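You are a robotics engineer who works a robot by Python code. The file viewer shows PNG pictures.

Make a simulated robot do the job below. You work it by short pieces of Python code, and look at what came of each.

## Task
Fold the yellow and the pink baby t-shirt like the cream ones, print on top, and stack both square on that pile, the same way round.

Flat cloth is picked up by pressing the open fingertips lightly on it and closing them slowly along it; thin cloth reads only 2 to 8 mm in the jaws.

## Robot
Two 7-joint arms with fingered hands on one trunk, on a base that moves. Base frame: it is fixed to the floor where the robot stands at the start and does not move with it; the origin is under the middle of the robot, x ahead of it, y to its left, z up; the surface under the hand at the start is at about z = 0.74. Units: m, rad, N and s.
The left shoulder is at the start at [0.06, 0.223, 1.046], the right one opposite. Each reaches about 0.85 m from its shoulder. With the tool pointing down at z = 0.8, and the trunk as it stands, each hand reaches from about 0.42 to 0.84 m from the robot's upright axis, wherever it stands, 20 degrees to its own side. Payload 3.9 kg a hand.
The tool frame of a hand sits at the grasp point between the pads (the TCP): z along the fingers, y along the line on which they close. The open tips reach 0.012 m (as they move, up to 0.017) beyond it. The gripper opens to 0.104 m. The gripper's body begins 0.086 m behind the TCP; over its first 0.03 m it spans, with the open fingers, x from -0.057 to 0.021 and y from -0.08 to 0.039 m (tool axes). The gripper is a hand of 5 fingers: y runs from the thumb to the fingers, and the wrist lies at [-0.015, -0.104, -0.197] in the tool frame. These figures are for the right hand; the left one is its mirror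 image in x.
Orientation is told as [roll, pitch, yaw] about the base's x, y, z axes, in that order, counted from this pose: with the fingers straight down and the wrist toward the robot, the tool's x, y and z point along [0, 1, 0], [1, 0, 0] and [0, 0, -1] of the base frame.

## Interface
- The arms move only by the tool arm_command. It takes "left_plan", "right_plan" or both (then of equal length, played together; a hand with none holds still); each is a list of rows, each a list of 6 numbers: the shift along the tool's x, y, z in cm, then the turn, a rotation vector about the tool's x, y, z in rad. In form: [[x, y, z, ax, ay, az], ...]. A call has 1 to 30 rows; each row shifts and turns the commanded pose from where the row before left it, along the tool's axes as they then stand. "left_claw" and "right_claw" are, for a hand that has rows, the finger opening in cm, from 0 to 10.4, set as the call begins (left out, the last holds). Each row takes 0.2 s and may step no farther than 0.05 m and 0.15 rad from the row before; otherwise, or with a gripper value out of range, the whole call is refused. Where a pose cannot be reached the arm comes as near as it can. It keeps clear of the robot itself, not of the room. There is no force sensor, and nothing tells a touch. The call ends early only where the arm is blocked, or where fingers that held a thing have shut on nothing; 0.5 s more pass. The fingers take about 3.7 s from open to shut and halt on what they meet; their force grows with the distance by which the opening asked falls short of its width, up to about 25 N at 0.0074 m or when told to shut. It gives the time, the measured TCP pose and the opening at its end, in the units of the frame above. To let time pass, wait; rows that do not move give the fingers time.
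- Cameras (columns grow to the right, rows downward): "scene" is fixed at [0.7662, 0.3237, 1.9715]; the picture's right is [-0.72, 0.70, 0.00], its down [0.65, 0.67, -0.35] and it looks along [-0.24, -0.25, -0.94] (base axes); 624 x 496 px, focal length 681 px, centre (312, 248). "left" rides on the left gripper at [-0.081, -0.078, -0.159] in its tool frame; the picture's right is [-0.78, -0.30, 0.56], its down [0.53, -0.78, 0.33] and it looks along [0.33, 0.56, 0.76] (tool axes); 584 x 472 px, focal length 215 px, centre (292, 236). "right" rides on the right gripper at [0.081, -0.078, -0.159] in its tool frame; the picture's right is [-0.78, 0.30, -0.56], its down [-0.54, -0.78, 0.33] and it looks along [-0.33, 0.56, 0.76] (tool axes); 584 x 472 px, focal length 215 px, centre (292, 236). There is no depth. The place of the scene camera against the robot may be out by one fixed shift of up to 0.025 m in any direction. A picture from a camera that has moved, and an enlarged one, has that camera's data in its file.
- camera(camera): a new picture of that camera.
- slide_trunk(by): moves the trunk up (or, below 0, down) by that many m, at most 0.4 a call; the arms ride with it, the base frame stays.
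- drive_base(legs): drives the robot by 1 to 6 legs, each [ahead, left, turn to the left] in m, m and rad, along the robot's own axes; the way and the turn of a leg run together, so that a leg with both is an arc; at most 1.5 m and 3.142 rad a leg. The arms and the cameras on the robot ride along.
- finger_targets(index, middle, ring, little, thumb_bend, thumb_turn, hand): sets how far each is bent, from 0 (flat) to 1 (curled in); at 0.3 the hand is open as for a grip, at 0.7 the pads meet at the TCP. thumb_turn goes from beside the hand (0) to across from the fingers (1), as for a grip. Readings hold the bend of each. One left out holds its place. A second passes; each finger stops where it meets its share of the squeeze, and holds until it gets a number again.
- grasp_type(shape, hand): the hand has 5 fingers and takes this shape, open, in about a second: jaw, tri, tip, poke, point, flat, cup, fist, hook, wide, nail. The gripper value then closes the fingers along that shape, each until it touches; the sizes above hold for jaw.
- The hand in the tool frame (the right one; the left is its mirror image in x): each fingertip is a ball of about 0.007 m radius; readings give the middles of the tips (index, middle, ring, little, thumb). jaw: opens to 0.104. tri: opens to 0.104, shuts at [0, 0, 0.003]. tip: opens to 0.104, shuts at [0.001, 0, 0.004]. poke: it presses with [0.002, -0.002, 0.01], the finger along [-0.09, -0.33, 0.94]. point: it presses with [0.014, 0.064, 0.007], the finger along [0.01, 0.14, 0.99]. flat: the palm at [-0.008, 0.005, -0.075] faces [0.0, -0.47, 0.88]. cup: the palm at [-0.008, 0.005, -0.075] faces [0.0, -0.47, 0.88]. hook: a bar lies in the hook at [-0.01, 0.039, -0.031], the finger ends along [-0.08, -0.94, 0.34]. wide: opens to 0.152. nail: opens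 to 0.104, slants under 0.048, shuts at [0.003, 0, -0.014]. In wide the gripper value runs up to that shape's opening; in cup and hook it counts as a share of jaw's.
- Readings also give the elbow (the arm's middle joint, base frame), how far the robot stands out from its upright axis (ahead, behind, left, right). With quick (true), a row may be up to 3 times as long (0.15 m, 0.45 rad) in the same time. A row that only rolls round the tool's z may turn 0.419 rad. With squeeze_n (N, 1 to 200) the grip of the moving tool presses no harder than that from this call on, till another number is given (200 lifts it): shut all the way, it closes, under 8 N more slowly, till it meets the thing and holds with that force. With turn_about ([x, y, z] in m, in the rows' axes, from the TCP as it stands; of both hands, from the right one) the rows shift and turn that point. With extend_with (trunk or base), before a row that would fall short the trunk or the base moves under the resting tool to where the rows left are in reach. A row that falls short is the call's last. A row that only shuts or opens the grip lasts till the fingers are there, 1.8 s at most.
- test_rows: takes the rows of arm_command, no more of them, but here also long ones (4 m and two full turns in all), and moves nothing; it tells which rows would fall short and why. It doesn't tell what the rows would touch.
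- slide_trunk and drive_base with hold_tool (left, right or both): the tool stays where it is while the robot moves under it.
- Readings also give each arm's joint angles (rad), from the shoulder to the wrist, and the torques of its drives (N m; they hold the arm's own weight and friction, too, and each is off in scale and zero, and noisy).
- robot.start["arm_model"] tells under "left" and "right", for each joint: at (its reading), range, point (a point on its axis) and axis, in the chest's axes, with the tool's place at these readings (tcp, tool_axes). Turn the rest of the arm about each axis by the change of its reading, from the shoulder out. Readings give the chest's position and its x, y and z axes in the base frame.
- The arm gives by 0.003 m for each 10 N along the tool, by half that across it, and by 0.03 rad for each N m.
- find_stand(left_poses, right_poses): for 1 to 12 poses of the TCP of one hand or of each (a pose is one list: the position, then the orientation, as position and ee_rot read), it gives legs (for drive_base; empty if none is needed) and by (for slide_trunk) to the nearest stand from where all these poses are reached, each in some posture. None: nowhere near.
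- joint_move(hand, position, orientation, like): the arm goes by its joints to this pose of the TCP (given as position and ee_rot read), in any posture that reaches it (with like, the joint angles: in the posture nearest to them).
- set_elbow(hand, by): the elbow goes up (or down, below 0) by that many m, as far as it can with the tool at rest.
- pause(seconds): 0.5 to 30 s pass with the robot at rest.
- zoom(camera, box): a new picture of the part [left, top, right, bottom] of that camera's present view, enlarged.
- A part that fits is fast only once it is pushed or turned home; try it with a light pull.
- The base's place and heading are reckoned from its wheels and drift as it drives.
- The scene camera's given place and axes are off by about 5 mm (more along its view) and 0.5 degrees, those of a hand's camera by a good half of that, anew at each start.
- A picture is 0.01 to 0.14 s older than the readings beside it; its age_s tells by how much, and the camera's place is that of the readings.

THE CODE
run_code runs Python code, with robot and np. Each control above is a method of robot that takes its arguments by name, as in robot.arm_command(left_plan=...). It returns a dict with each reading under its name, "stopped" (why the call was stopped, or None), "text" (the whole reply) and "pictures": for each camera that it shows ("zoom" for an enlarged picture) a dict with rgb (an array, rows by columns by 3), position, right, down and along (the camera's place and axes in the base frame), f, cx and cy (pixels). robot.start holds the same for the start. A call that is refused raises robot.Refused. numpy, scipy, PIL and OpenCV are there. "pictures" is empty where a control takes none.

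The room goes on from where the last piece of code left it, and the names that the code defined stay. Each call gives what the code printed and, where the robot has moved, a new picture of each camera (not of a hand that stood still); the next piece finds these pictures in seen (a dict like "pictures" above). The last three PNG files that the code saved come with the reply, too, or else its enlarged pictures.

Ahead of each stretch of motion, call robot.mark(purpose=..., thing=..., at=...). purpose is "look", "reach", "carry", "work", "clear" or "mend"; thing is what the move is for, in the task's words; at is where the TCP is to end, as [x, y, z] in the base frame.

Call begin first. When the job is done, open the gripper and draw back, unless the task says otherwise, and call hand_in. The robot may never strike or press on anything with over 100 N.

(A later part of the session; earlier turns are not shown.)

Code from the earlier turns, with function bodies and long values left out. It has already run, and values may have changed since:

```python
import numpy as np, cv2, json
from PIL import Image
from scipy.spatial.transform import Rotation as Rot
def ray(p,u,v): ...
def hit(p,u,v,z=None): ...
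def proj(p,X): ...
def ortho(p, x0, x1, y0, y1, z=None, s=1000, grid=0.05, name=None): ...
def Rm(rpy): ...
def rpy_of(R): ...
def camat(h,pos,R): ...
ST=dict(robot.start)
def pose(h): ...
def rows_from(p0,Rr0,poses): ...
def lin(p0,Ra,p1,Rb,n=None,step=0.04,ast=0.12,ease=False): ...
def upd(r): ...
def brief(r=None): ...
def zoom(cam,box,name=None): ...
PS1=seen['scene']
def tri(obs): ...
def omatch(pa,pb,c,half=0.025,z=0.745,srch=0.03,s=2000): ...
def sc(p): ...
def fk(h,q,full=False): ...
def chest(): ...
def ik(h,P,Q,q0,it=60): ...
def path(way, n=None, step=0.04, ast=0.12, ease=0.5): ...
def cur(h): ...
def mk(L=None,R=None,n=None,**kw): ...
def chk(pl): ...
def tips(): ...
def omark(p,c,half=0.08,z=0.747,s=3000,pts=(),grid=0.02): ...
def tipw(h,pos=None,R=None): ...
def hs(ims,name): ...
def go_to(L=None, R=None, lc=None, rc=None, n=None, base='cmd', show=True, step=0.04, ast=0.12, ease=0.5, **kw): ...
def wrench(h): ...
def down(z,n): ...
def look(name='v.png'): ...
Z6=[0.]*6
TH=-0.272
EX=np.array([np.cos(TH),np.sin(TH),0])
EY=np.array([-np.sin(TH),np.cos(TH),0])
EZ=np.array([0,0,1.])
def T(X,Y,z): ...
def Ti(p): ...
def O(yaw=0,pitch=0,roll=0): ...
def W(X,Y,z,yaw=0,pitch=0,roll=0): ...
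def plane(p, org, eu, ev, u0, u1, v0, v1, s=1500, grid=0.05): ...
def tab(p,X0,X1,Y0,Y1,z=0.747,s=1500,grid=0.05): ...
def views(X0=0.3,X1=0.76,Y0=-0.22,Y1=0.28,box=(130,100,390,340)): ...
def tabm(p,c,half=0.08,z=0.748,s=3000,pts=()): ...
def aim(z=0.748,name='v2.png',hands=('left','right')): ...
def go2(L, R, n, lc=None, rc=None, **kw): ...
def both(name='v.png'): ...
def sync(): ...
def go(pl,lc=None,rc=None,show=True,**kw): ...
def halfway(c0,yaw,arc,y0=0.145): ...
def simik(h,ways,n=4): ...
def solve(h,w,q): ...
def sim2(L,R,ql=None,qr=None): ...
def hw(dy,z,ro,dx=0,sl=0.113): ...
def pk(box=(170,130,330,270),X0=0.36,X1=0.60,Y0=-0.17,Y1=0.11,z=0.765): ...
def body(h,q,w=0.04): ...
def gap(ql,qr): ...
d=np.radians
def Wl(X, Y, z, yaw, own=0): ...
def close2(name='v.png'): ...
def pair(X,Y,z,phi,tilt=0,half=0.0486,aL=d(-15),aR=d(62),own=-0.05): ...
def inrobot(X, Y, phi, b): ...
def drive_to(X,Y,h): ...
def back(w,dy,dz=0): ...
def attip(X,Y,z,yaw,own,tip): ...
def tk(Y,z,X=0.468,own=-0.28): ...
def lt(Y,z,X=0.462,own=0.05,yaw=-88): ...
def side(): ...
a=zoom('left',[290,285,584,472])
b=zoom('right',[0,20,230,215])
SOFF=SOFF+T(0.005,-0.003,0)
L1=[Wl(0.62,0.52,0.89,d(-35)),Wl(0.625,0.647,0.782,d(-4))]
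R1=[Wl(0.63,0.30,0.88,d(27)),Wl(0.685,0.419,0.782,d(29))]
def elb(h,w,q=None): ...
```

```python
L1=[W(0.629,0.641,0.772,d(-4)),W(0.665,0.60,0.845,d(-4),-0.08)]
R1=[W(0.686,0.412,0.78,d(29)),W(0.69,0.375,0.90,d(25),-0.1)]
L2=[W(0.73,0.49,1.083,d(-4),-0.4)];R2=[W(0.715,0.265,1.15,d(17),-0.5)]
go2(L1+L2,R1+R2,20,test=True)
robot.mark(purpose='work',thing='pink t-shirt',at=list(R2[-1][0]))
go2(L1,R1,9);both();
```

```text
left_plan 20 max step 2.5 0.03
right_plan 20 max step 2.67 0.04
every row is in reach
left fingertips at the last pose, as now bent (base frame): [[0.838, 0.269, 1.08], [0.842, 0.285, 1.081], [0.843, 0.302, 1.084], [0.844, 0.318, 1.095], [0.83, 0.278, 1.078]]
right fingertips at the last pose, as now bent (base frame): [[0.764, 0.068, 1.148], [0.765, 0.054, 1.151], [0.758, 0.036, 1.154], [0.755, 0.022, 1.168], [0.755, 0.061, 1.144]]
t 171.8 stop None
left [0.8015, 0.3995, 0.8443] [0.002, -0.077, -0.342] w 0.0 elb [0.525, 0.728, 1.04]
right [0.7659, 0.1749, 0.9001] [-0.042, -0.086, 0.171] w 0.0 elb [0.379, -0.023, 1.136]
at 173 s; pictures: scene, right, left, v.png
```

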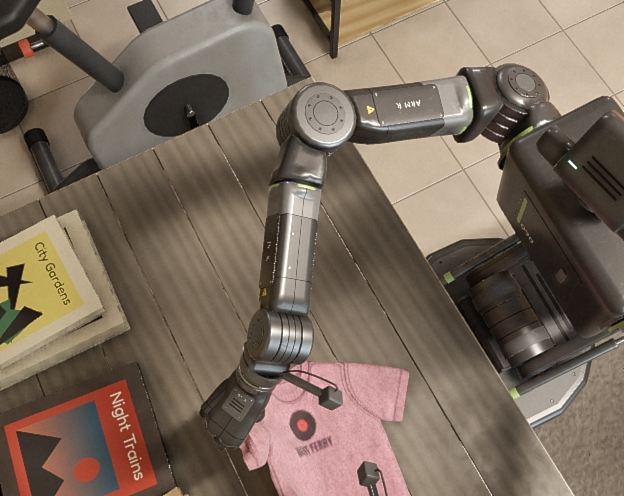

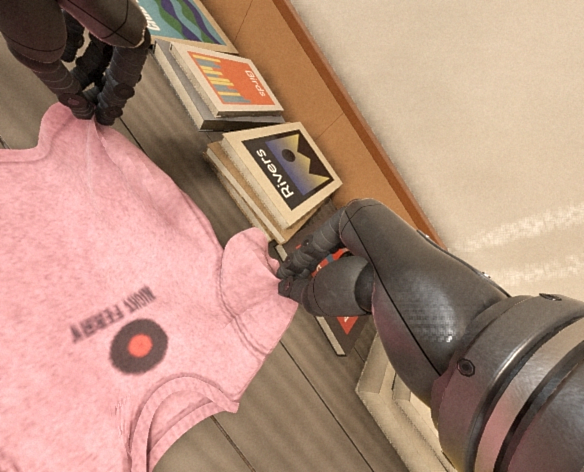

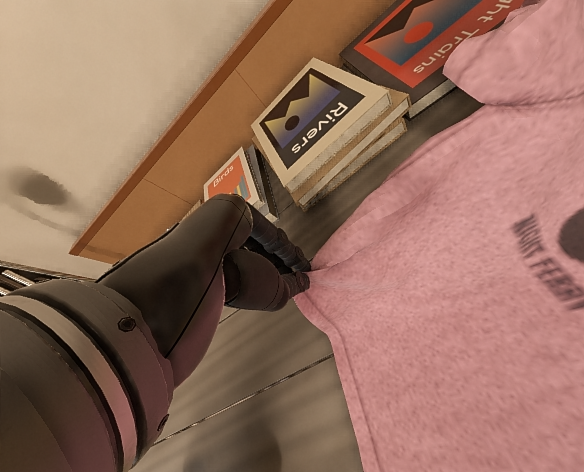

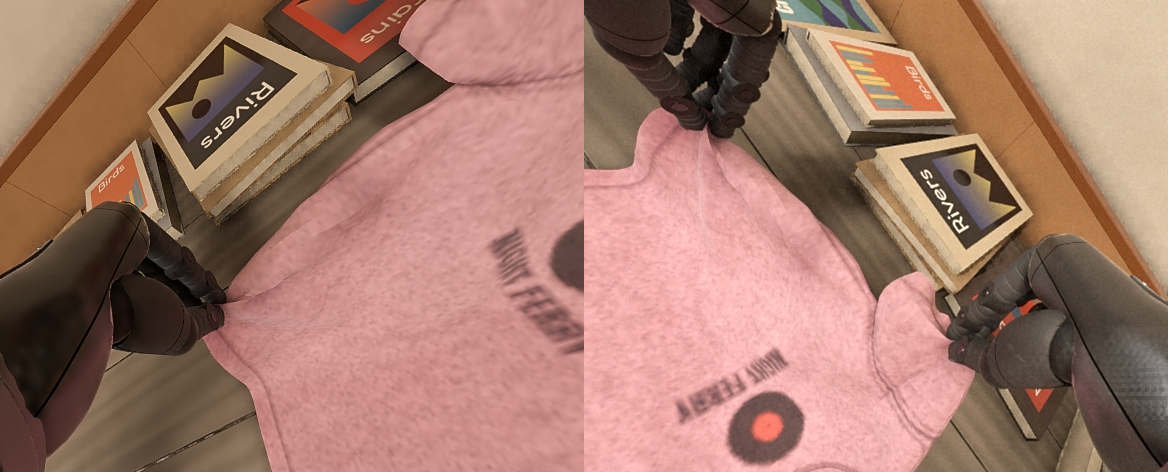

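```python
L2=[W(0.73,0.486,1.083,d(-4),-0.4)];R2=[W(0.715,0.266,1.148,d(17),-0.5)]
go2(L2,R2,15,ease=0.8)
a=zoom('left',[270,0,584,400]);b=zoom('right',[0,60,320,440])
hs([plane(q,0.72*EX,EZ,EY,0.7,1.2,0.1,0.57,s=1200) for q in(a,b)],'o1.png');zoom('scene',[100,270,330,496],'z1.png');
```

```text
t 180.0 stop None
left [0.8326, 0.2718, 1.0826] [0.026, -0.398, -0.344] w 0.0 elb [0.559, 0.621, 1.132]
right [0.7602, 0.0636, 1.1487] [-0.157, -0.475, 0.063] w 0.0 elb [0.289, -0.071, 1.227]
at 181 s; pictures: scene, right, left, o1.png, z1.png
```

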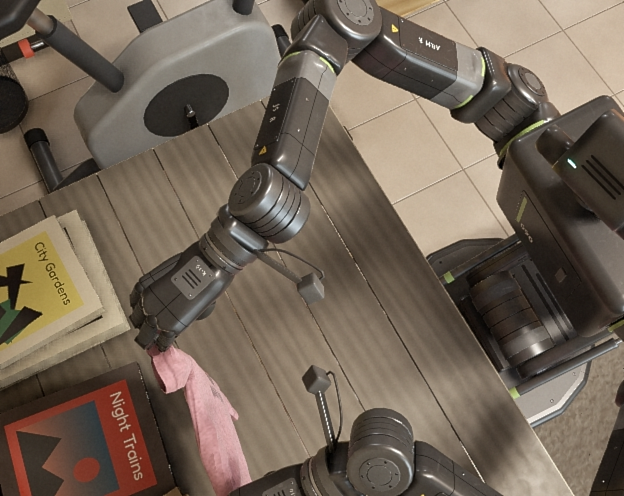

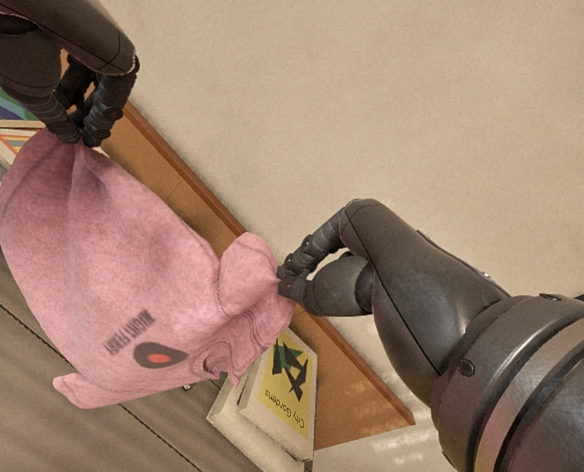

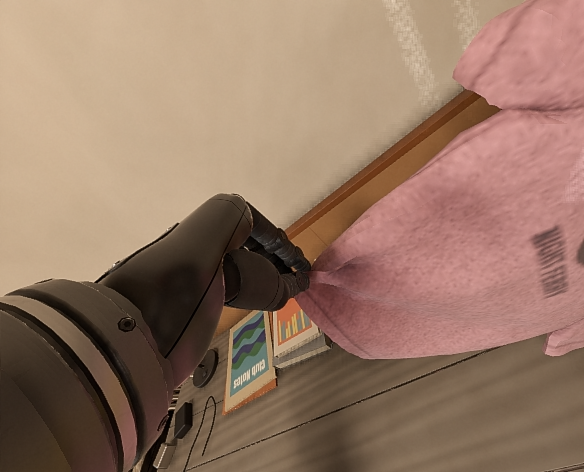

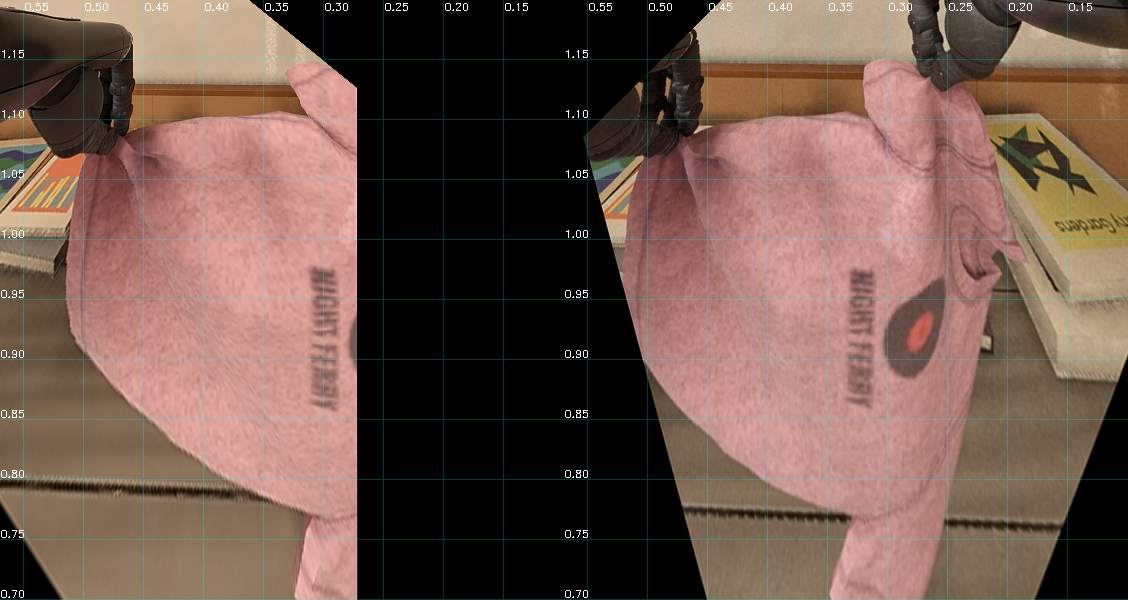

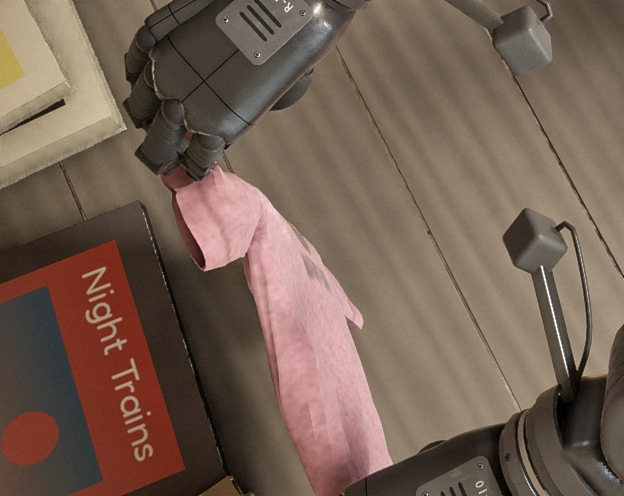

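```python
SL,SR,SS=seen['left'],seen['right'],sc(seen['scene'])
a=zoom('left',[480,290,584,380]);b=zoom('right',[30,340,160,430]);hs([a['rgb'],b['rgb']],'v.png')
X,e=tri([(SL,(546,353)),(SR,(53,382)),(SS,(240,421))]);print(Ti(X),e)
X,e=tri([(SL,(546,353)),(SR,(53,382))]);print(Ti(X),e)
print(Ti(hit(SR,88,408,0.745)),Ti(hit(SR,88,408,0.77)),Ti(hit(SR,88,408,0.79)))
```

```text
[0.68702201 0.34185683 0.80461781] [[3.3, 5.0], [1.8, -3.2], [-1.7, -1.0]]
[0.69012401 0.33991724 0.79696353] [[2.8, 3.7], [3.9, -2.6]]
[0.70235226 0.27972087 0.745     ] [0.69478434 0.28174018 0.77      ] [0.68873001 0.28335562 0.79      ]
at 181 s; pictures: v.png
```

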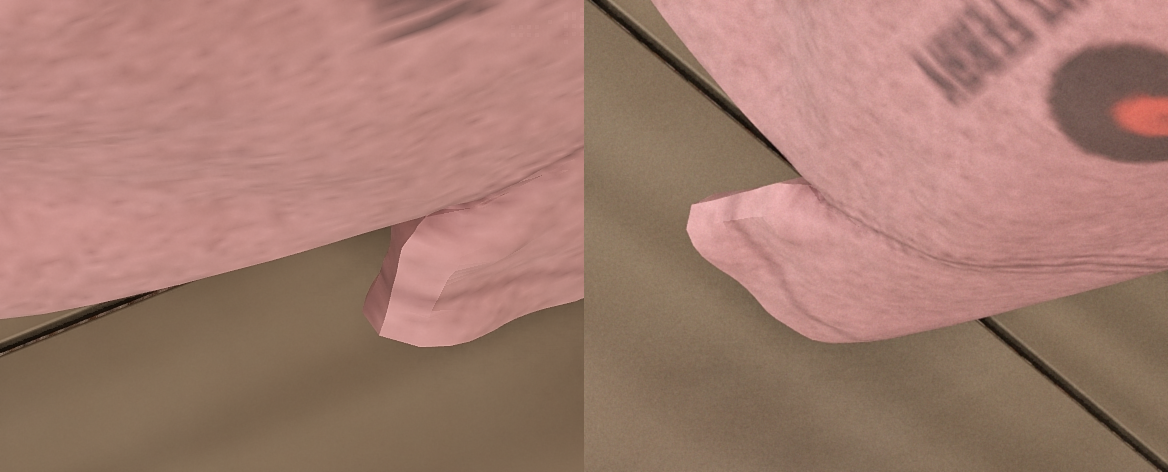

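```python
sl=0.064
def lay(X,z,pR,pL,yR=20,yL=-6,dz=0.066):
    Y=0.266+sl*(0.715-X)
    return W(X+0.014,Y+0.222,z-dz,d(yL),pL),W(X,Y,z,d(yR),pR)
P1=[lay(0.752,1.135,-0.55,-0.45),lay(0.71,1.11,-0.5,-0.42),lay(0.67,1.082,-0.45,-0.36),lay(0.57,0.99,-0.25,-0.2,22,-8)]
P2=[lay(0.435,0.865,-0.05,0,25,-12)]
P3=[(W(0.462,0.505,0.79,d(-12),-0.2),W(0.47,0.283,0.835,d(25),-0.25)),(W(0.475,0.504,0.776,d(-12),-0.4),W(0.515,0.28,0.79,d(25),-0.45))]
P=P1+P2+P3
go2([p[0] for p in P],[p[1] for p in P],30,test=True)
q=None
for p in P:
    e,mg,q=elb('left',p[0],q);print(e,mg,q.round(2))
```

```text
left_plan 30 max step 3.01 0.087
right_plan 30 max step 2.85 0.087
every row is in reach
left fingertips at the last pose, as now bent (base frame): [[0.596, 0.35, 0.772], [0.602, 0.365, 0.774], [0.605, 0.382, 0.777], [0.608, 0.397, 0.79], [0.589, 0.36, 0.77]]
right fingertips at the last pose, as now bent (base frame): [[0.576, 0.136, 0.786], [0.579, 0.122, 0.79], [0.574, 0.104, 0.794], [0.574, 0.09, 0.809], [0.567, 0.128, 0.783]]
[0.406 0.737 1.114] 0.86 [ 1.99  0.58 -1.43  1.43  0.87 -1.15  0.9 ]
[0.394 0.762 1.105] 0.78 [ 1.97  0.67 -1.44  1.64  0.85 -1.23  1.01]
[0.384 0.78  1.097] 0.71 [ 1.95  0.73 -1.44  1.8   0.87 -1.3   1.08]
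[0.36  0.816 1.067] 0.37 [ 1.84  0.87 -1.49  2.14  0.89 -1.39  1.24]
[0.329 0.844 1.016] 0.03 [ 1.61  0.99 -1.64  2.48  0.72 -1.4   1.43]
[0.326 0.843 0.997] 0.02 [ 1.52  0.99 -1.72  2.49  0.36 -1.44  1.51]
[0.324 0.839 0.971] 0.02 [ 1.41  0.96 -1.82  2.49 -0.04 -1.47  1.58]
at 181 s; pictures: scene
```

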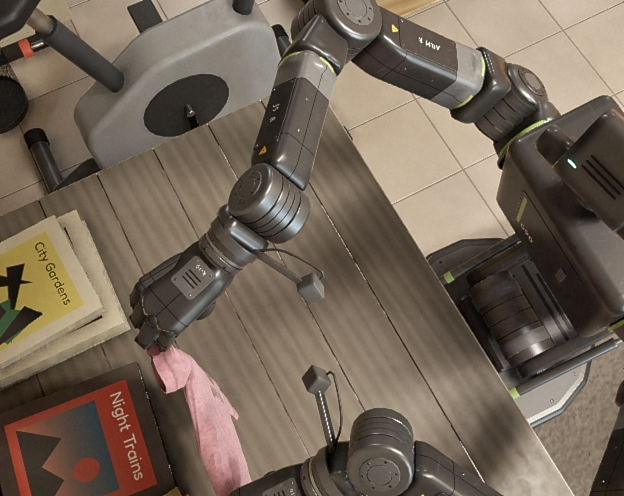

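```python
def lay(X,z,pR,pL,yR=20,yL=-6,dz=0.066):
    Y=0.232+sl*(0.715-X)
    return W(X+0.014,Y+0.222,z-dz,d(yL),pL),W(X,Y,z,d(yR),pR)
P1=[lay(0.748,1.14,-0.55,-0.45),lay(0.71,1.113,-0.5,-0.42),lay(0.665,1.082,-0.45,-0.36),lay(0.57,0.995,-0.25,-0.2,22,-8)]
robot.mark(purpose='work',thing='pink t-shirt',at=list(lay(0.435,0.865,0,0)[1][0]))
go2([p[0] for p in P1],[p[1] for p in P1],20,ease=0.3)
def views(X0=0.32,X1=0.78,Y0=0.08,Y1=0.56,box=(170,240,470,496)):
    s=sc(zoom('scene',box))
    Image.fromarray(tab(s,X0,X1,Y0,Y1,s=1800)).save('o1.png');return s
s=views();both();
```

```text
t 185.5 stop None
left [0.6865, 0.2893, 0.9284] [0.028, -0.199, -0.41] w 0.0 elb [0.556, 0.664, 1.077]
right [0.6141, 0.0782, 0.9949] [-0.103, -0.234, 0.124] w 0.0 elb [0.227, -0.141, 1.186]
at 187 s; pictures: scene, right, left, o1.png, v.png
```

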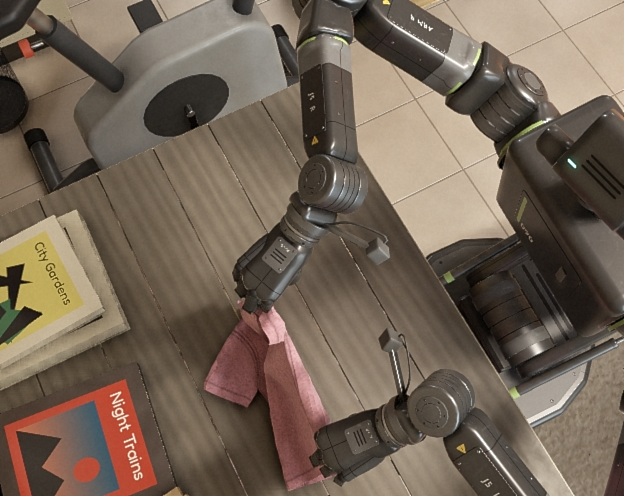

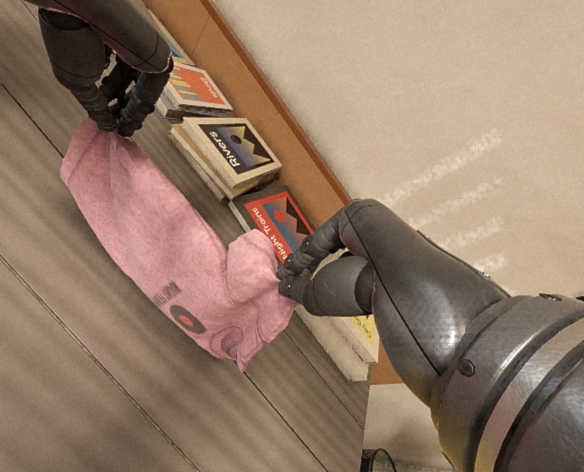

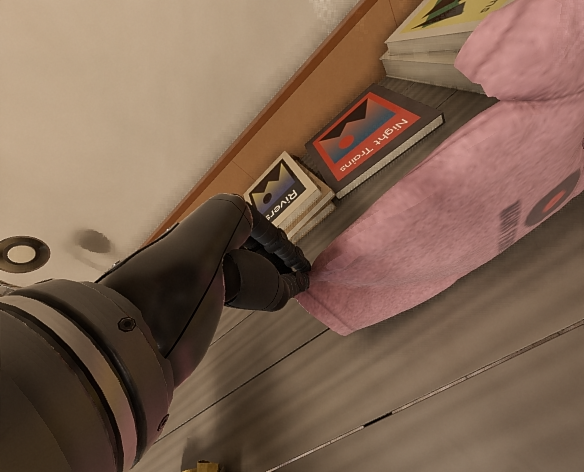

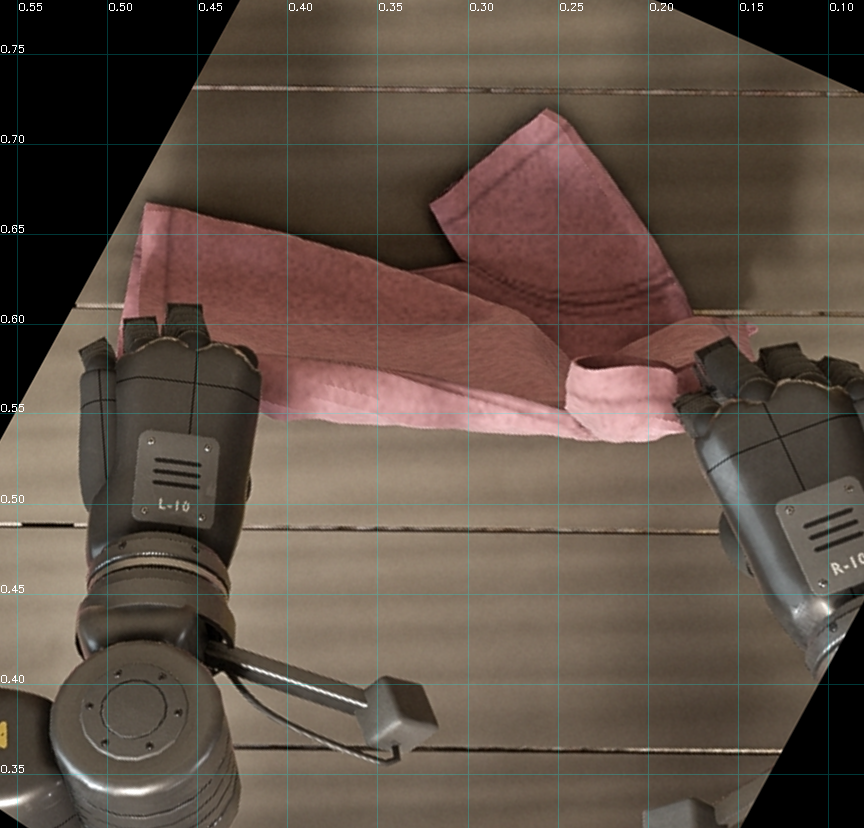

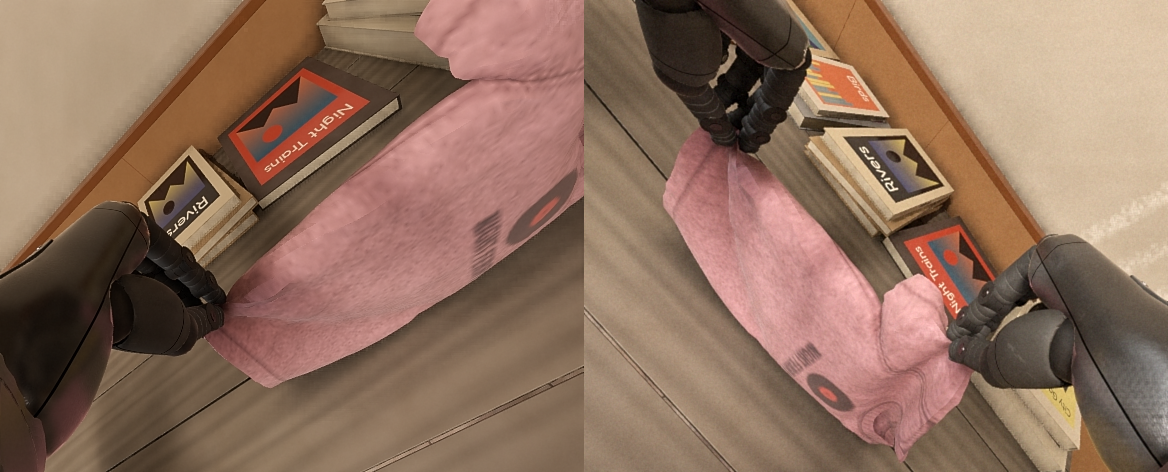

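```python
zoom('scene',[220,340,390,496],'z1.png');
```

```text
at 187 s; pictures: z1.png
```

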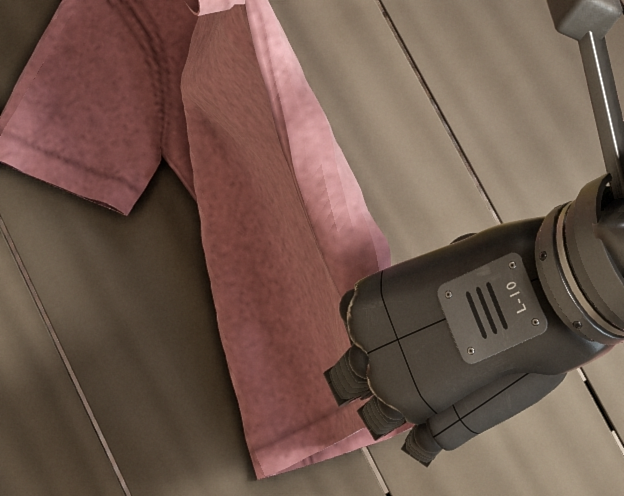

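```python
go2([W(0.54,0.465,0.945,d(-9),-0.15),W(0.50,0.468,0.935,d(-10),-0.1)],[W(0.54,0.242,0.975,d(23),-0.2),W(0.51,0.243,0.948,d(24),-0.15)],8)
s=views();both();
```

```text
t 189.5 stop None
left [0.6072, 0.3163, 0.9338] [0.018, -0.098, -0.445] w 0.0 elb [0.548, 0.681, 1.089]
right [0.5572, 0.0956, 0.948] [-0.061, -0.14, 0.154] w 0.0 elb [0.214, -0.153, 1.173]
at 190 s; pictures: scene, right, left, o1.png, v.png
```

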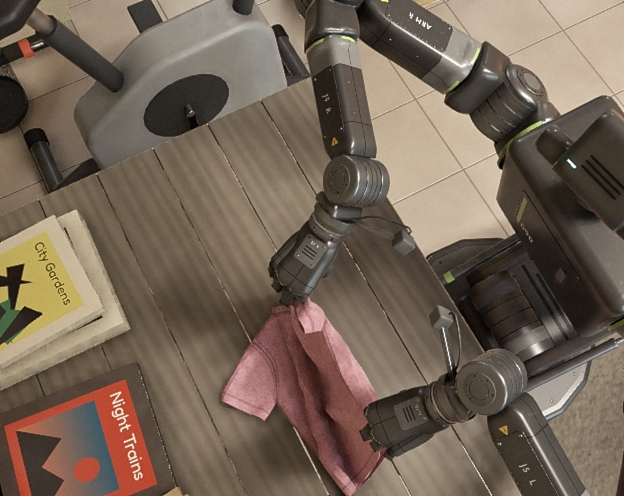

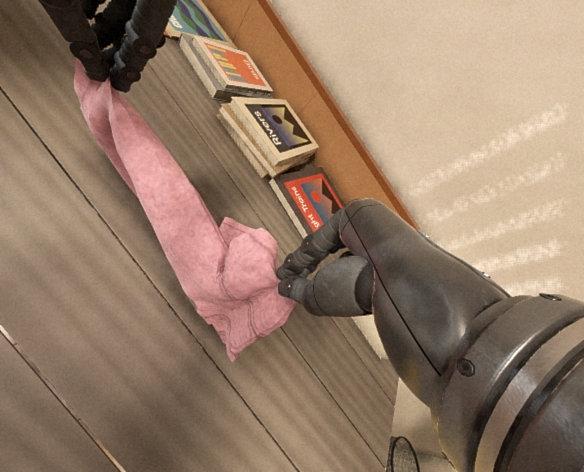

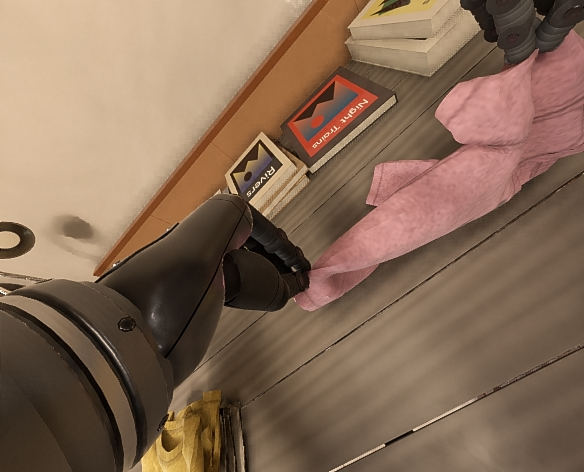

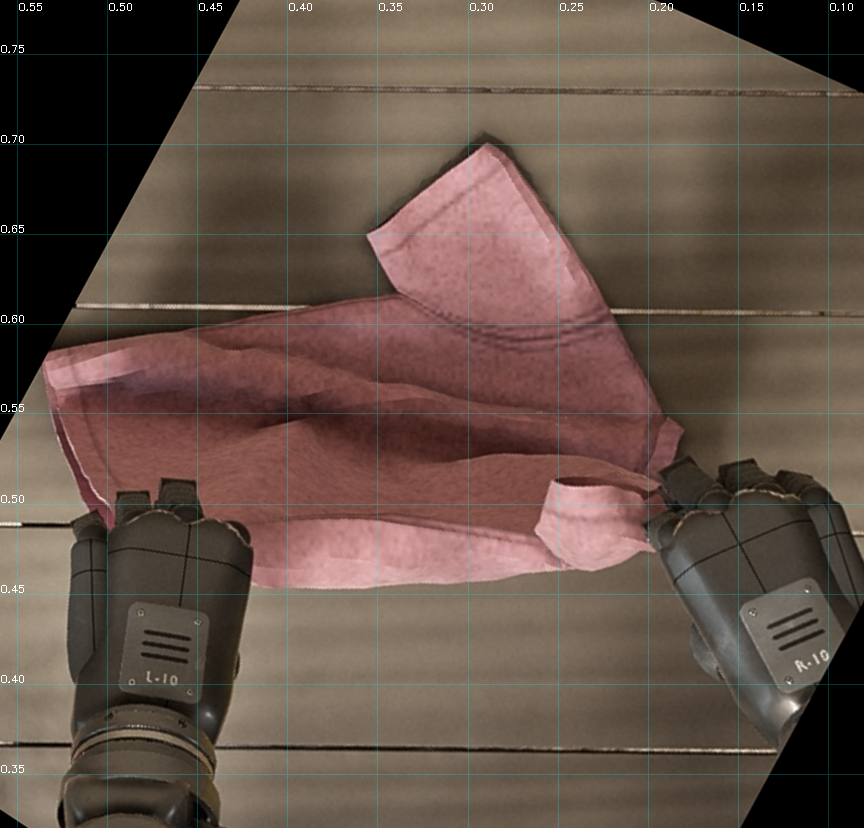

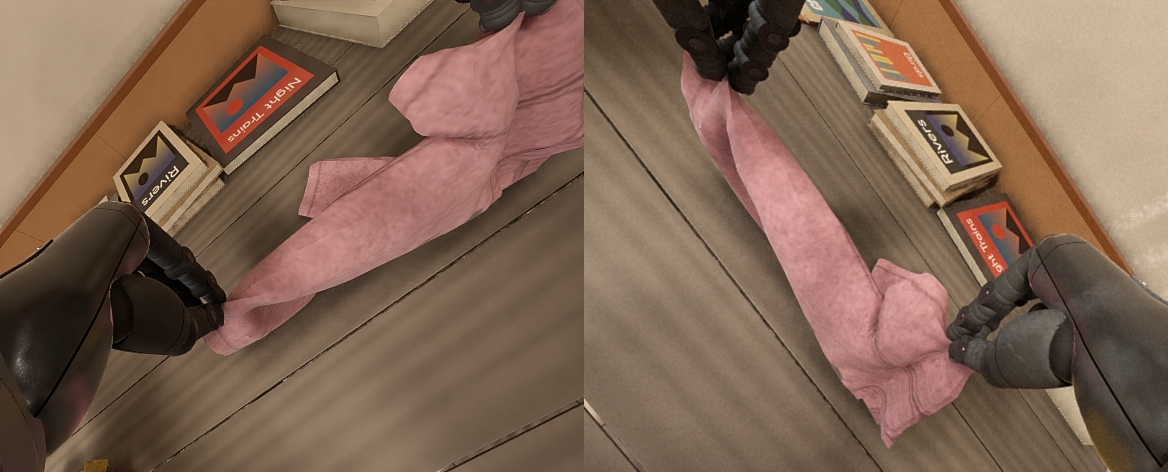

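```python
def rel(w,b):
    # table-frame pose w as it would be commanded now if the base stood at b
    P=Ti(w[0]);x,y,dph=inrobot(P[0],P[1],0,b)
    return (T(x,y,P[2]),(Rot.from_euler('z',dph)*Rot.from_euler('xyz',w[1])).as_euler('xyz'))
def sym(X,Y,z,phi,a=d(35),half=0.053,tilt=0,ro=0.12,own=0,aR=None):
    l=np.array([-np.sin(phi),np.cos(phi)]);out=[]
    for s,aa in((1,a),(-1,a if aR is None else aR)):
        R=Rot.from_euler('z',TH+phi)*Rot.from_euler('y',tilt)*Rot.from_euler('z',-s*aa)*Rot.from_euler('x',-s*ro)*Rot.from_euler('y',own)
        out.append((T(X+s*half*l[0],Y+s*half*l[1],z),R.as_euler('xyz')))
    return out
seq=[(W(0.50,0.468,0.935,d(-10),-0.1),W(0.51,0.243,0.948,d(24),-0.15)),
     (W(0.39,0.48,0.80,d(5)),W(0.42,0.26,0.855,d(33))),(W(0.42,0.485,0.775,d(5),-0.4),W(0.50,0.275,0.79,d(33),-0.45)),
     (W(0.565,0.505,0.752,d(7)),W(0.67,0.285,0.752,d(35))),(W(0.51,0.50,0.77,d(7),-0.3),W(0.48,0.26,0.785,d(35),-0.45))]
seq+=[sym(0.497,0.215,0.752,d(99)),sym(0.49,0.26,0.885,d(99)),sym(0.465,0.42,0.785,d(99))]
for b in[(-0.05,0.13,d(24)),(-0.05,0.08,d(28))]:
    print(b);sim2([rel(p[0],b) for p in seq],[rel(p[1],b) for p in seq])
```

```text
(-0.05, 0.13, np.float64(0.4188790204786391))
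[0.663 0.42  0.935] e 0.000 0.000 mg 0.92 0.48 gap 0.069 [ 1.84  0.63 -1.45  1.59  1.33 -1.06  0.43] [ 2.33  0.64 -1.95  2.03  1.15 -1.25  1.46]
[0.571 0.482 0.8  ] e 0.000 0.000 mg 0.50 0.31 gap 0.072 [ 1.66  0.86 -1.6   2.02  0.93 -1.09  0.98] [ 2.17  0.58 -1.98  2.2   1.05 -1.18  1.62]
[0.6   0.473 0.775] e 0.000 0.000 mg 0.45 0.36 gap 0.057 [ 1.39  0.94 -1.57  2.07  0.23 -0.83  1.32] [ 1.98  0.43 -2.21  2.09  0.38 -1.36  1.83]
[0.737 0.423 0.752] e 0.000 0.000 mg 0.80 0.32 gap 0.077 [ 1.67  0.4  -1.72  1.16  1.17 -0.81  0.67] [ 1.93  0.38 -2.24  1.17  1.48 -0.54  0.8 ]
[0.686 0.444 0.77 ] e 0.000 0.000 mg 0.84 0.33 gap 0.109 [ 1.6   0.69 -1.71  1.68  0.54 -0.73  1.22] [ 1.98  0.45 -2.24  2.17  0.35 -1.4   1.85]
[0.492 0.215 0.752] e 0.000 0.000 mg 0.06 0.26 gap 0.023 [ 1.45 -0.21 -1.58  1.44  0.69 -1.95  2.28] [ 1.88  0.37 -2.31  0.91 -0.34  1.3   1.38]
[0.507 0.258 0.885] e 0.000 0.000 mg 0.23 0.35 gap 0.023 [ 2.04 -0.09 -1.73  1.62  1.31 -1.78  2.39] [ 2.07  0.3  -2.22  0.87 -0.33  1.46  1.57]
[0.559 0.411 0.785] e 0.000 0.025 mg 0.46 0.26 gap 0.002 [ 1.93  0.33 -1.97  1.89  1.04 -1.55  2.37] [ 1.76 -0.14 -2.16  0.35 -0.33  1.44  1.59]
(-0.05, 0.08, np.float64(0.4886921905584123))
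[0.69  0.418 0.935] e 0.000 0.000 mg 0.98 0.55 gap 0.069 [ 1.83  0.58 -1.44  1.43  1.42 -1.02  0.24] [ 2.31  0.58 -1.95  1.97  1.16 -1.29  1.51]
[0.603 0.486 0.8  ] e 0.000 0.000 mg 0.64 0.39 gap 0.072 [ 1.67  0.84 -1.61  1.88  1.03 -1.    0.8 ] [ 2.16  0.52 -1.98  2.12  1.07 -1.2   1.66]
[0.631 0.474 0.775] e 0.000 0.000 mg 0.58 0.35 gap 0.057 [ 1.39  0.92 -1.53  1.93  0.36 -0.68  1.16] [ 1.99  0.36 -2.21  2.01  0.46 -1.37  1.87]
[0.765 0.415 0.752] e 0.000 0.000 mg 0.70 0.33 gap 0.076 [ 1.66  0.3  -1.72  0.94  1.35 -0.75  0.41] [ 1.91  0.36 -2.23  1.11  1.47 -0.58  0.84]
[0.716 0.44  0.77 ] e 0.000 0.000 mg 0.82 0.32 gap 0.109 [ 1.63  0.64 -1.74  1.52  0.68 -0.59  1.07] [ 2.    0.37 -2.24  2.09  0.43 -1.41  1.9 ]
[0.506 0.225 0.752] e 0.000 0.000 mg 0.11 0.26 gap 0.023 [ 1.45 -0.15 -1.57  1.48  0.67 -1.9   2.2 ] [ 1.87  0.35 -2.31  0.87 -0.31  1.28  1.42]
[0.524 0.267 0.885] e 0.000 0.000 mg 0.21 0.35 gap 0.023 [ 1.96 -0.02 -1.66  1.63  1.19 -1.8   2.28] [ 2.05  0.27 -2.22  0.8  -0.31  1.46  1.61]
[0.586 0.416 0.785] e 0.000 0.041 mg 0.47 0.27 gap -0.003 [ 1.85  0.39 -1.88  1.82  0.96 -1.53  2.2 ] [ 1.77 -0.13 -2.18  0.35 -0.3   1.4   1.62]
at 190 s; pictures: none, as the robot has not moved
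```

```python
seq=seq[:5]+[(W(0.55,0.225,0.752,d(-81)),W(0.445,0.208,0.752,d(99))),(W(0.54,0.28,0.885,d(-81),0,-0.2),W(0.435,0.263,0.885,d(99),0,-0.2)),(W(0.51,0.46,0.785,d(-81),0,-0.1),W(0.405,0.443,0.785,d(99),0,-0.1))]
pick=[(W(0.41,0.425,0.755,d(35)),W(0.512,0.44,0.755,d(109)))]
for b in[(-0.05,0.27,d(10)),(-0.05,0.22,d(15))]:
    print(b);sim2([rel(p[0],b) for p in seq],[rel(p[1],b) for p in seq]);sim2([rel(p[0],b) for p in pick],[rel(p[1],b) for p in pick],qr=[1.5,0.3,-1.4,1.3,1.7,-1.1,-0.8])
```

```text
(-0.05, 0.27, np.float64(0.17453292519943295))
[0.6   0.439 0.935] e 0.000 0.000 mg 0.59 0.43 gap 0.069 [ 1.87  0.73 -1.45  1.93  1.12 -1.25  0.91] [ 2.32  0.75 -1.95  2.08  1.17 -1.08  1.22]
[0.496 0.477 0.8  ] e 0.000 0.000 mg 0.21 0.23 gap 0.072 [ 1.64  0.84 -1.62  2.3   0.77 -1.42  1.45] [ 2.18  0.74 -2.    2.29  1.05 -1.02  1.34]
[0.526 0.474 0.775] e 0.000 0.000 mg 0.17 0.33 gap 0.056 [ 1.44  0.88 -1.75  2.34  0.05 -1.35  1.66] [ 1.89  0.63 -2.12  2.18  0.2  -1.18  1.6 ]
[0.672 0.46  0.752] e 0.000 0.000 mg 0.85 0.32 gap 0.077 [ 1.66  0.58 -1.71  1.57  0.87 -1.05  1.18] [ 1.92  0.33 -2.25  1.14  1.73 -0.46  0.42]
[0.617 0.468 0.77 ] e 0.000 0.000 mg 0.52 0.25 gap 0.109 [ 1.58  0.77 -1.74  2.    0.34 -1.14  1.57] [ 1.92  0.66 -2.2   2.26  0.15 -1.19  1.63]
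[0.591 0.191 0.752] e 0.000 0.000 mg 0.34 0.05 gap 0.026 [ 1.67 -0.06 -1.77  0.87  2.11 -0.88 -0.87] [ 2.2   0.68 -2.51  1.82 -0.46  0.5   1.77]
[0.594 0.247 0.885] e 0.000 0.000 mg 0.62 0.23 gap 0.026 [ 1.81  0.23 -1.61  1.15  2.24 -0.95 -0.86] [ 2.45  0.5  -2.33  1.8  -0.64  0.8   2.31]
[0.608 0.429 0.785] e 0.000 0.000 mg 0.66 0.31 gap 0.026 [ 1.67  0.61 -1.66  1.3   2.21 -1.01 -1.12] [ 2.15  0.05 -2.25  1.57 -0.71  0.48  2.51]
[0.502 0.418 0.755] e 0.000 0.000 mg 0.27 0.52 gap 0.025 [ 1.66  0.43 -1.78  2.06  0.81 -1.73  2.11] [ 1.5   0.12 -1.37  1.    1.79 -1.17 -1.  ]
(-0.05, 0.22, np.float64(0.2617993877991494))
[0.619 0.435 0.935] e 0.000 0.000 mg 0.68 0.43 gap 0.069 [ 1.86  0.72 -1.45  1.83  1.18 -1.17  0.76] [ 2.33  0.71 -1.95  2.08  1.15 -1.15  1.32]
[0.519 0.482 0.8  ] e 0.000 0.000 mg 0.29 0.24 gap 0.072 [ 1.65  0.88 -1.61  2.22  0.81 -1.29  1.29] [ 2.18  0.68 -2.    2.27  1.03 -1.09  1.46]
[0.549 0.477 0.775] e 0.000 0.000 mg 0.25 0.35 gap 0.056 [ 1.41  0.93 -1.68  2.27  0.09 -1.16  1.55] [ 1.92  0.55 -2.16  2.16  0.26 -1.27  1.7 ]
[0.692 0.45  0.752] e 0.000 0.000 mg 0.86 0.31 gap 0.077 [ 1.65  0.54 -1.7   1.45  0.94 -0.96  1.02] [ 1.93  0.35 -2.25  1.17  1.61 -0.49  0.59]
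[0.639 0.463 0.77 ] e 0.000 0.000 mg 0.61 0.27 gap 0.108 [ 1.57  0.76 -1.71  1.91  0.38 -1.    1.46] [ 1.95  0.57 -2.22  2.24  0.21 -1.29  1.73]
[0.589 0.189 0.752] e 0.000 0.000 mg 0.31 0.04 gap 0.026 [ 1.65 -0.09 -1.73  0.8   2.13 -0.96 -0.99] [ 2.21  0.68 -2.52  1.86 -0.52  0.41  1.9 ]
[0.597 0.245 0.885] e 0.000 0.000 mg 0.58 0.23 gap 0.026 [ 1.79  0.18 -1.57  1.05  2.27 -1.06 -0.98] [ 2.46  0.48 -2.34  1.81 -0.66  0.75  2.42]
[0.626 0.425 0.785] e 0.000 0.000 mg 0.63 0.31 gap 0.026 [ 1.65  0.51 -1.61  1.13  2.23 -1.14 -1.26] [ 2.13  0.03 -2.25  1.51 -0.73  0.48  2.6 ]
[0.52  0.424 0.755] e 0.000 0.000 mg 0.33 0.51 gap 0.025 [ 1.61  0.48 -1.72  2.04  0.74 -1.68  1.95] [ 1.5   0.11 -1.37  0.95  1.77 -1.14 -0.95]
at 190 s; pictures: none, as the robot has not moved
```

```python
def drive_to(X,Y,h,**kw):
    B=Ti(np.array(ST['robot x, y, heading'][:2]));h0=ST['robot x, y, heading'][2]-TH
    dth=h-h0;a=-(h0+dth/2);dx,dy=X-B[0],Y-B[1];k=np.sinc(dth/2/np.pi)
    leg=[float((np.cos(a)*dx-np.sin(a)*dy)/k),float((np.sin(a)*dx+np.cos(a)*dy)/k),float(dth)];print(leg)
    r=upd(robot.drive_base(legs=[leg],**kw));sync();brief(r);print('base',Ti(np.array(ST['robot x, y, heading'][:2])),ST['robot x, y, heading'][2]-TH,ST['stands out']);return r
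robot.mark(purpose='work',thing='pink t-shirt',at=list(T(0.42,0.26,0.855)))
r=drive_to(-0.05,0.24,d(13),hold_tool='both');print(Ti(pose('left')[0]),Ti(pose('right')[0]),ST['right_joint angles']);s=views()
```

```text
[-0.07968614911672367, -0.13095334737592762, 0.2908928027592629]
t 193.5 stop None
left [0.6057, 0.3232, 0.9341] [0.017, -0.103, -0.433] w 0.0 elb [0.346, 0.664, 1.071]
right [0.5583, 0.1036, 0.9477] [-0.063, -0.138, 0.168] w 0.0 elb [0.289, -0.18, 1.179]
base [-0.04919732  0.24301713  0.        ] 0.233 [0.63, 0.42, 0.48, 0.5]
[0.49660134 0.47404414 0.9341    ] [0.50994137 0.24978321 0.9477    ] [2.299, 0.688, -1.927, 2.035, 1.164, -1.131, 1.264]
at 194 s; pictures: scene, right, left, o1.png
```

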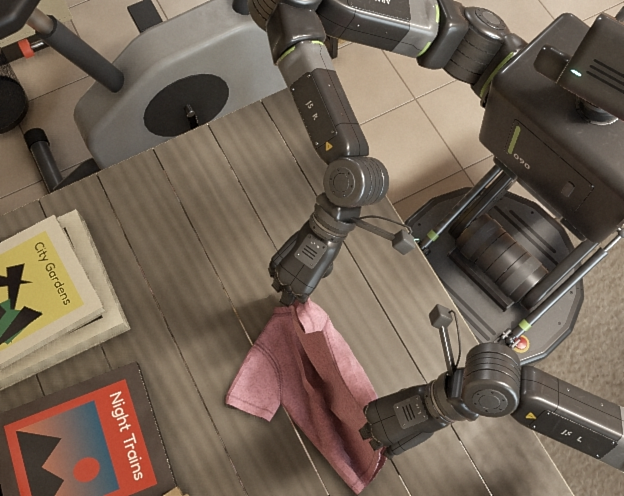

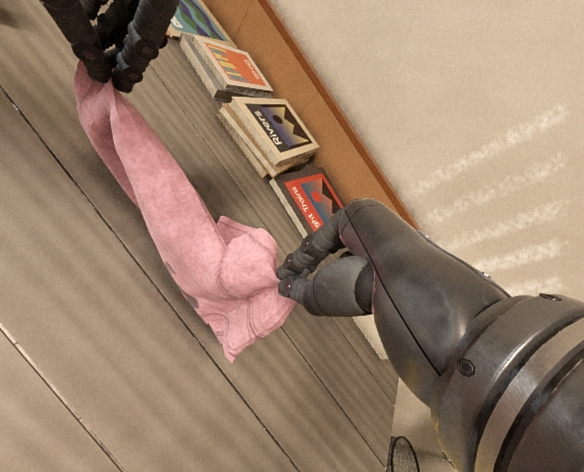

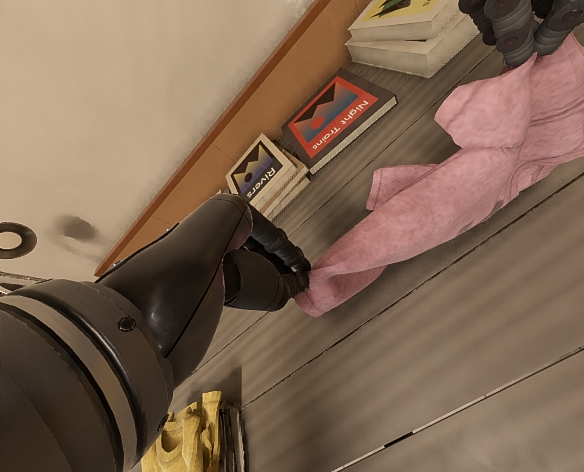

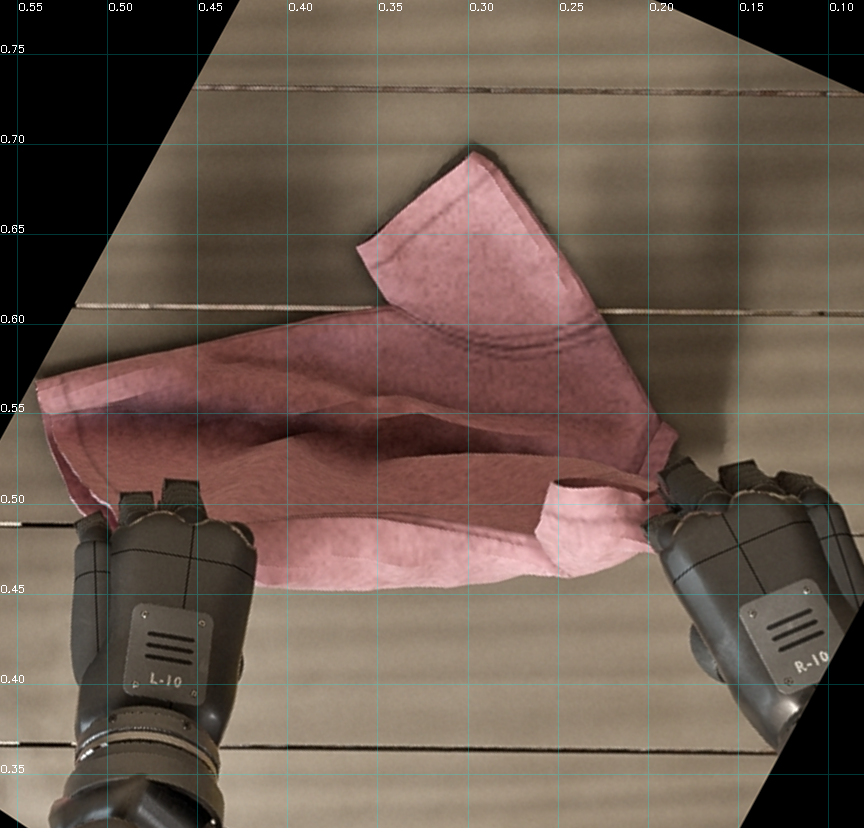

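```python
SOFF=SOFF+T(-0.001,0.0065,0)
L1=[W(0.45,0.477,0.895,d(-5),-0.05),W(0.405,0.478,0.84,d(-3),0),W(0.38,0.478,0.80,d(-2),0)]
R1=[W(0.455,0.25,0.917,d(28),-0.08),W(0.41,0.251,0.878,d(32),0),W(0.383,0.252,0.853,d(34),0)]
go2(L1,R1,12,test=True)
go2(L1,R1,12);s=views(0.28,0.74,0.10,0.58,box=(190,250,490,496));both();print(ST['right_joint angles'],ST['left_joint angles'])
```

```text
left_plan 12 max step 1.9 0.022
right_plan 12 max step 1.64 0.033
every row is in reach
left fingertips at the last pose, as now bent (base frame): [[0.497, 0.353, 0.795], [0.502, 0.369, 0.796], [0.503, 0.386, 0.8], [0.508, 0.401, 0.812], [0.489, 0.363, 0.797]]
right fingertips at the last pose, as now bent (base frame): [[0.438, 0.146, 0.849], [0.445, 0.133, 0.849], [0.445, 0.114, 0.853], [0.452, 0.1, 0.865], [0.431, 0.137, 0.849]]
t 197.1 stop None
left [0.4948, 0.3597, 0.7994] [0.003, -0.002, -0.309] w 0.0 elb [0.305, 0.708, 1.014]
right [0.4375, 0.1403, 0.8529] [-0.002, 0.0, 0.319] w 0.0 elb [0.305, -0.184, 1.142]
[2.149, 0.698, -1.958, 2.368, 1.016, -1.143, 1.482] [1.595, 0.92, -1.576, 2.243, 0.819, -1.227, 1.176]
at 197 s; pictures: scene, right, left, o1.png, v.png
```

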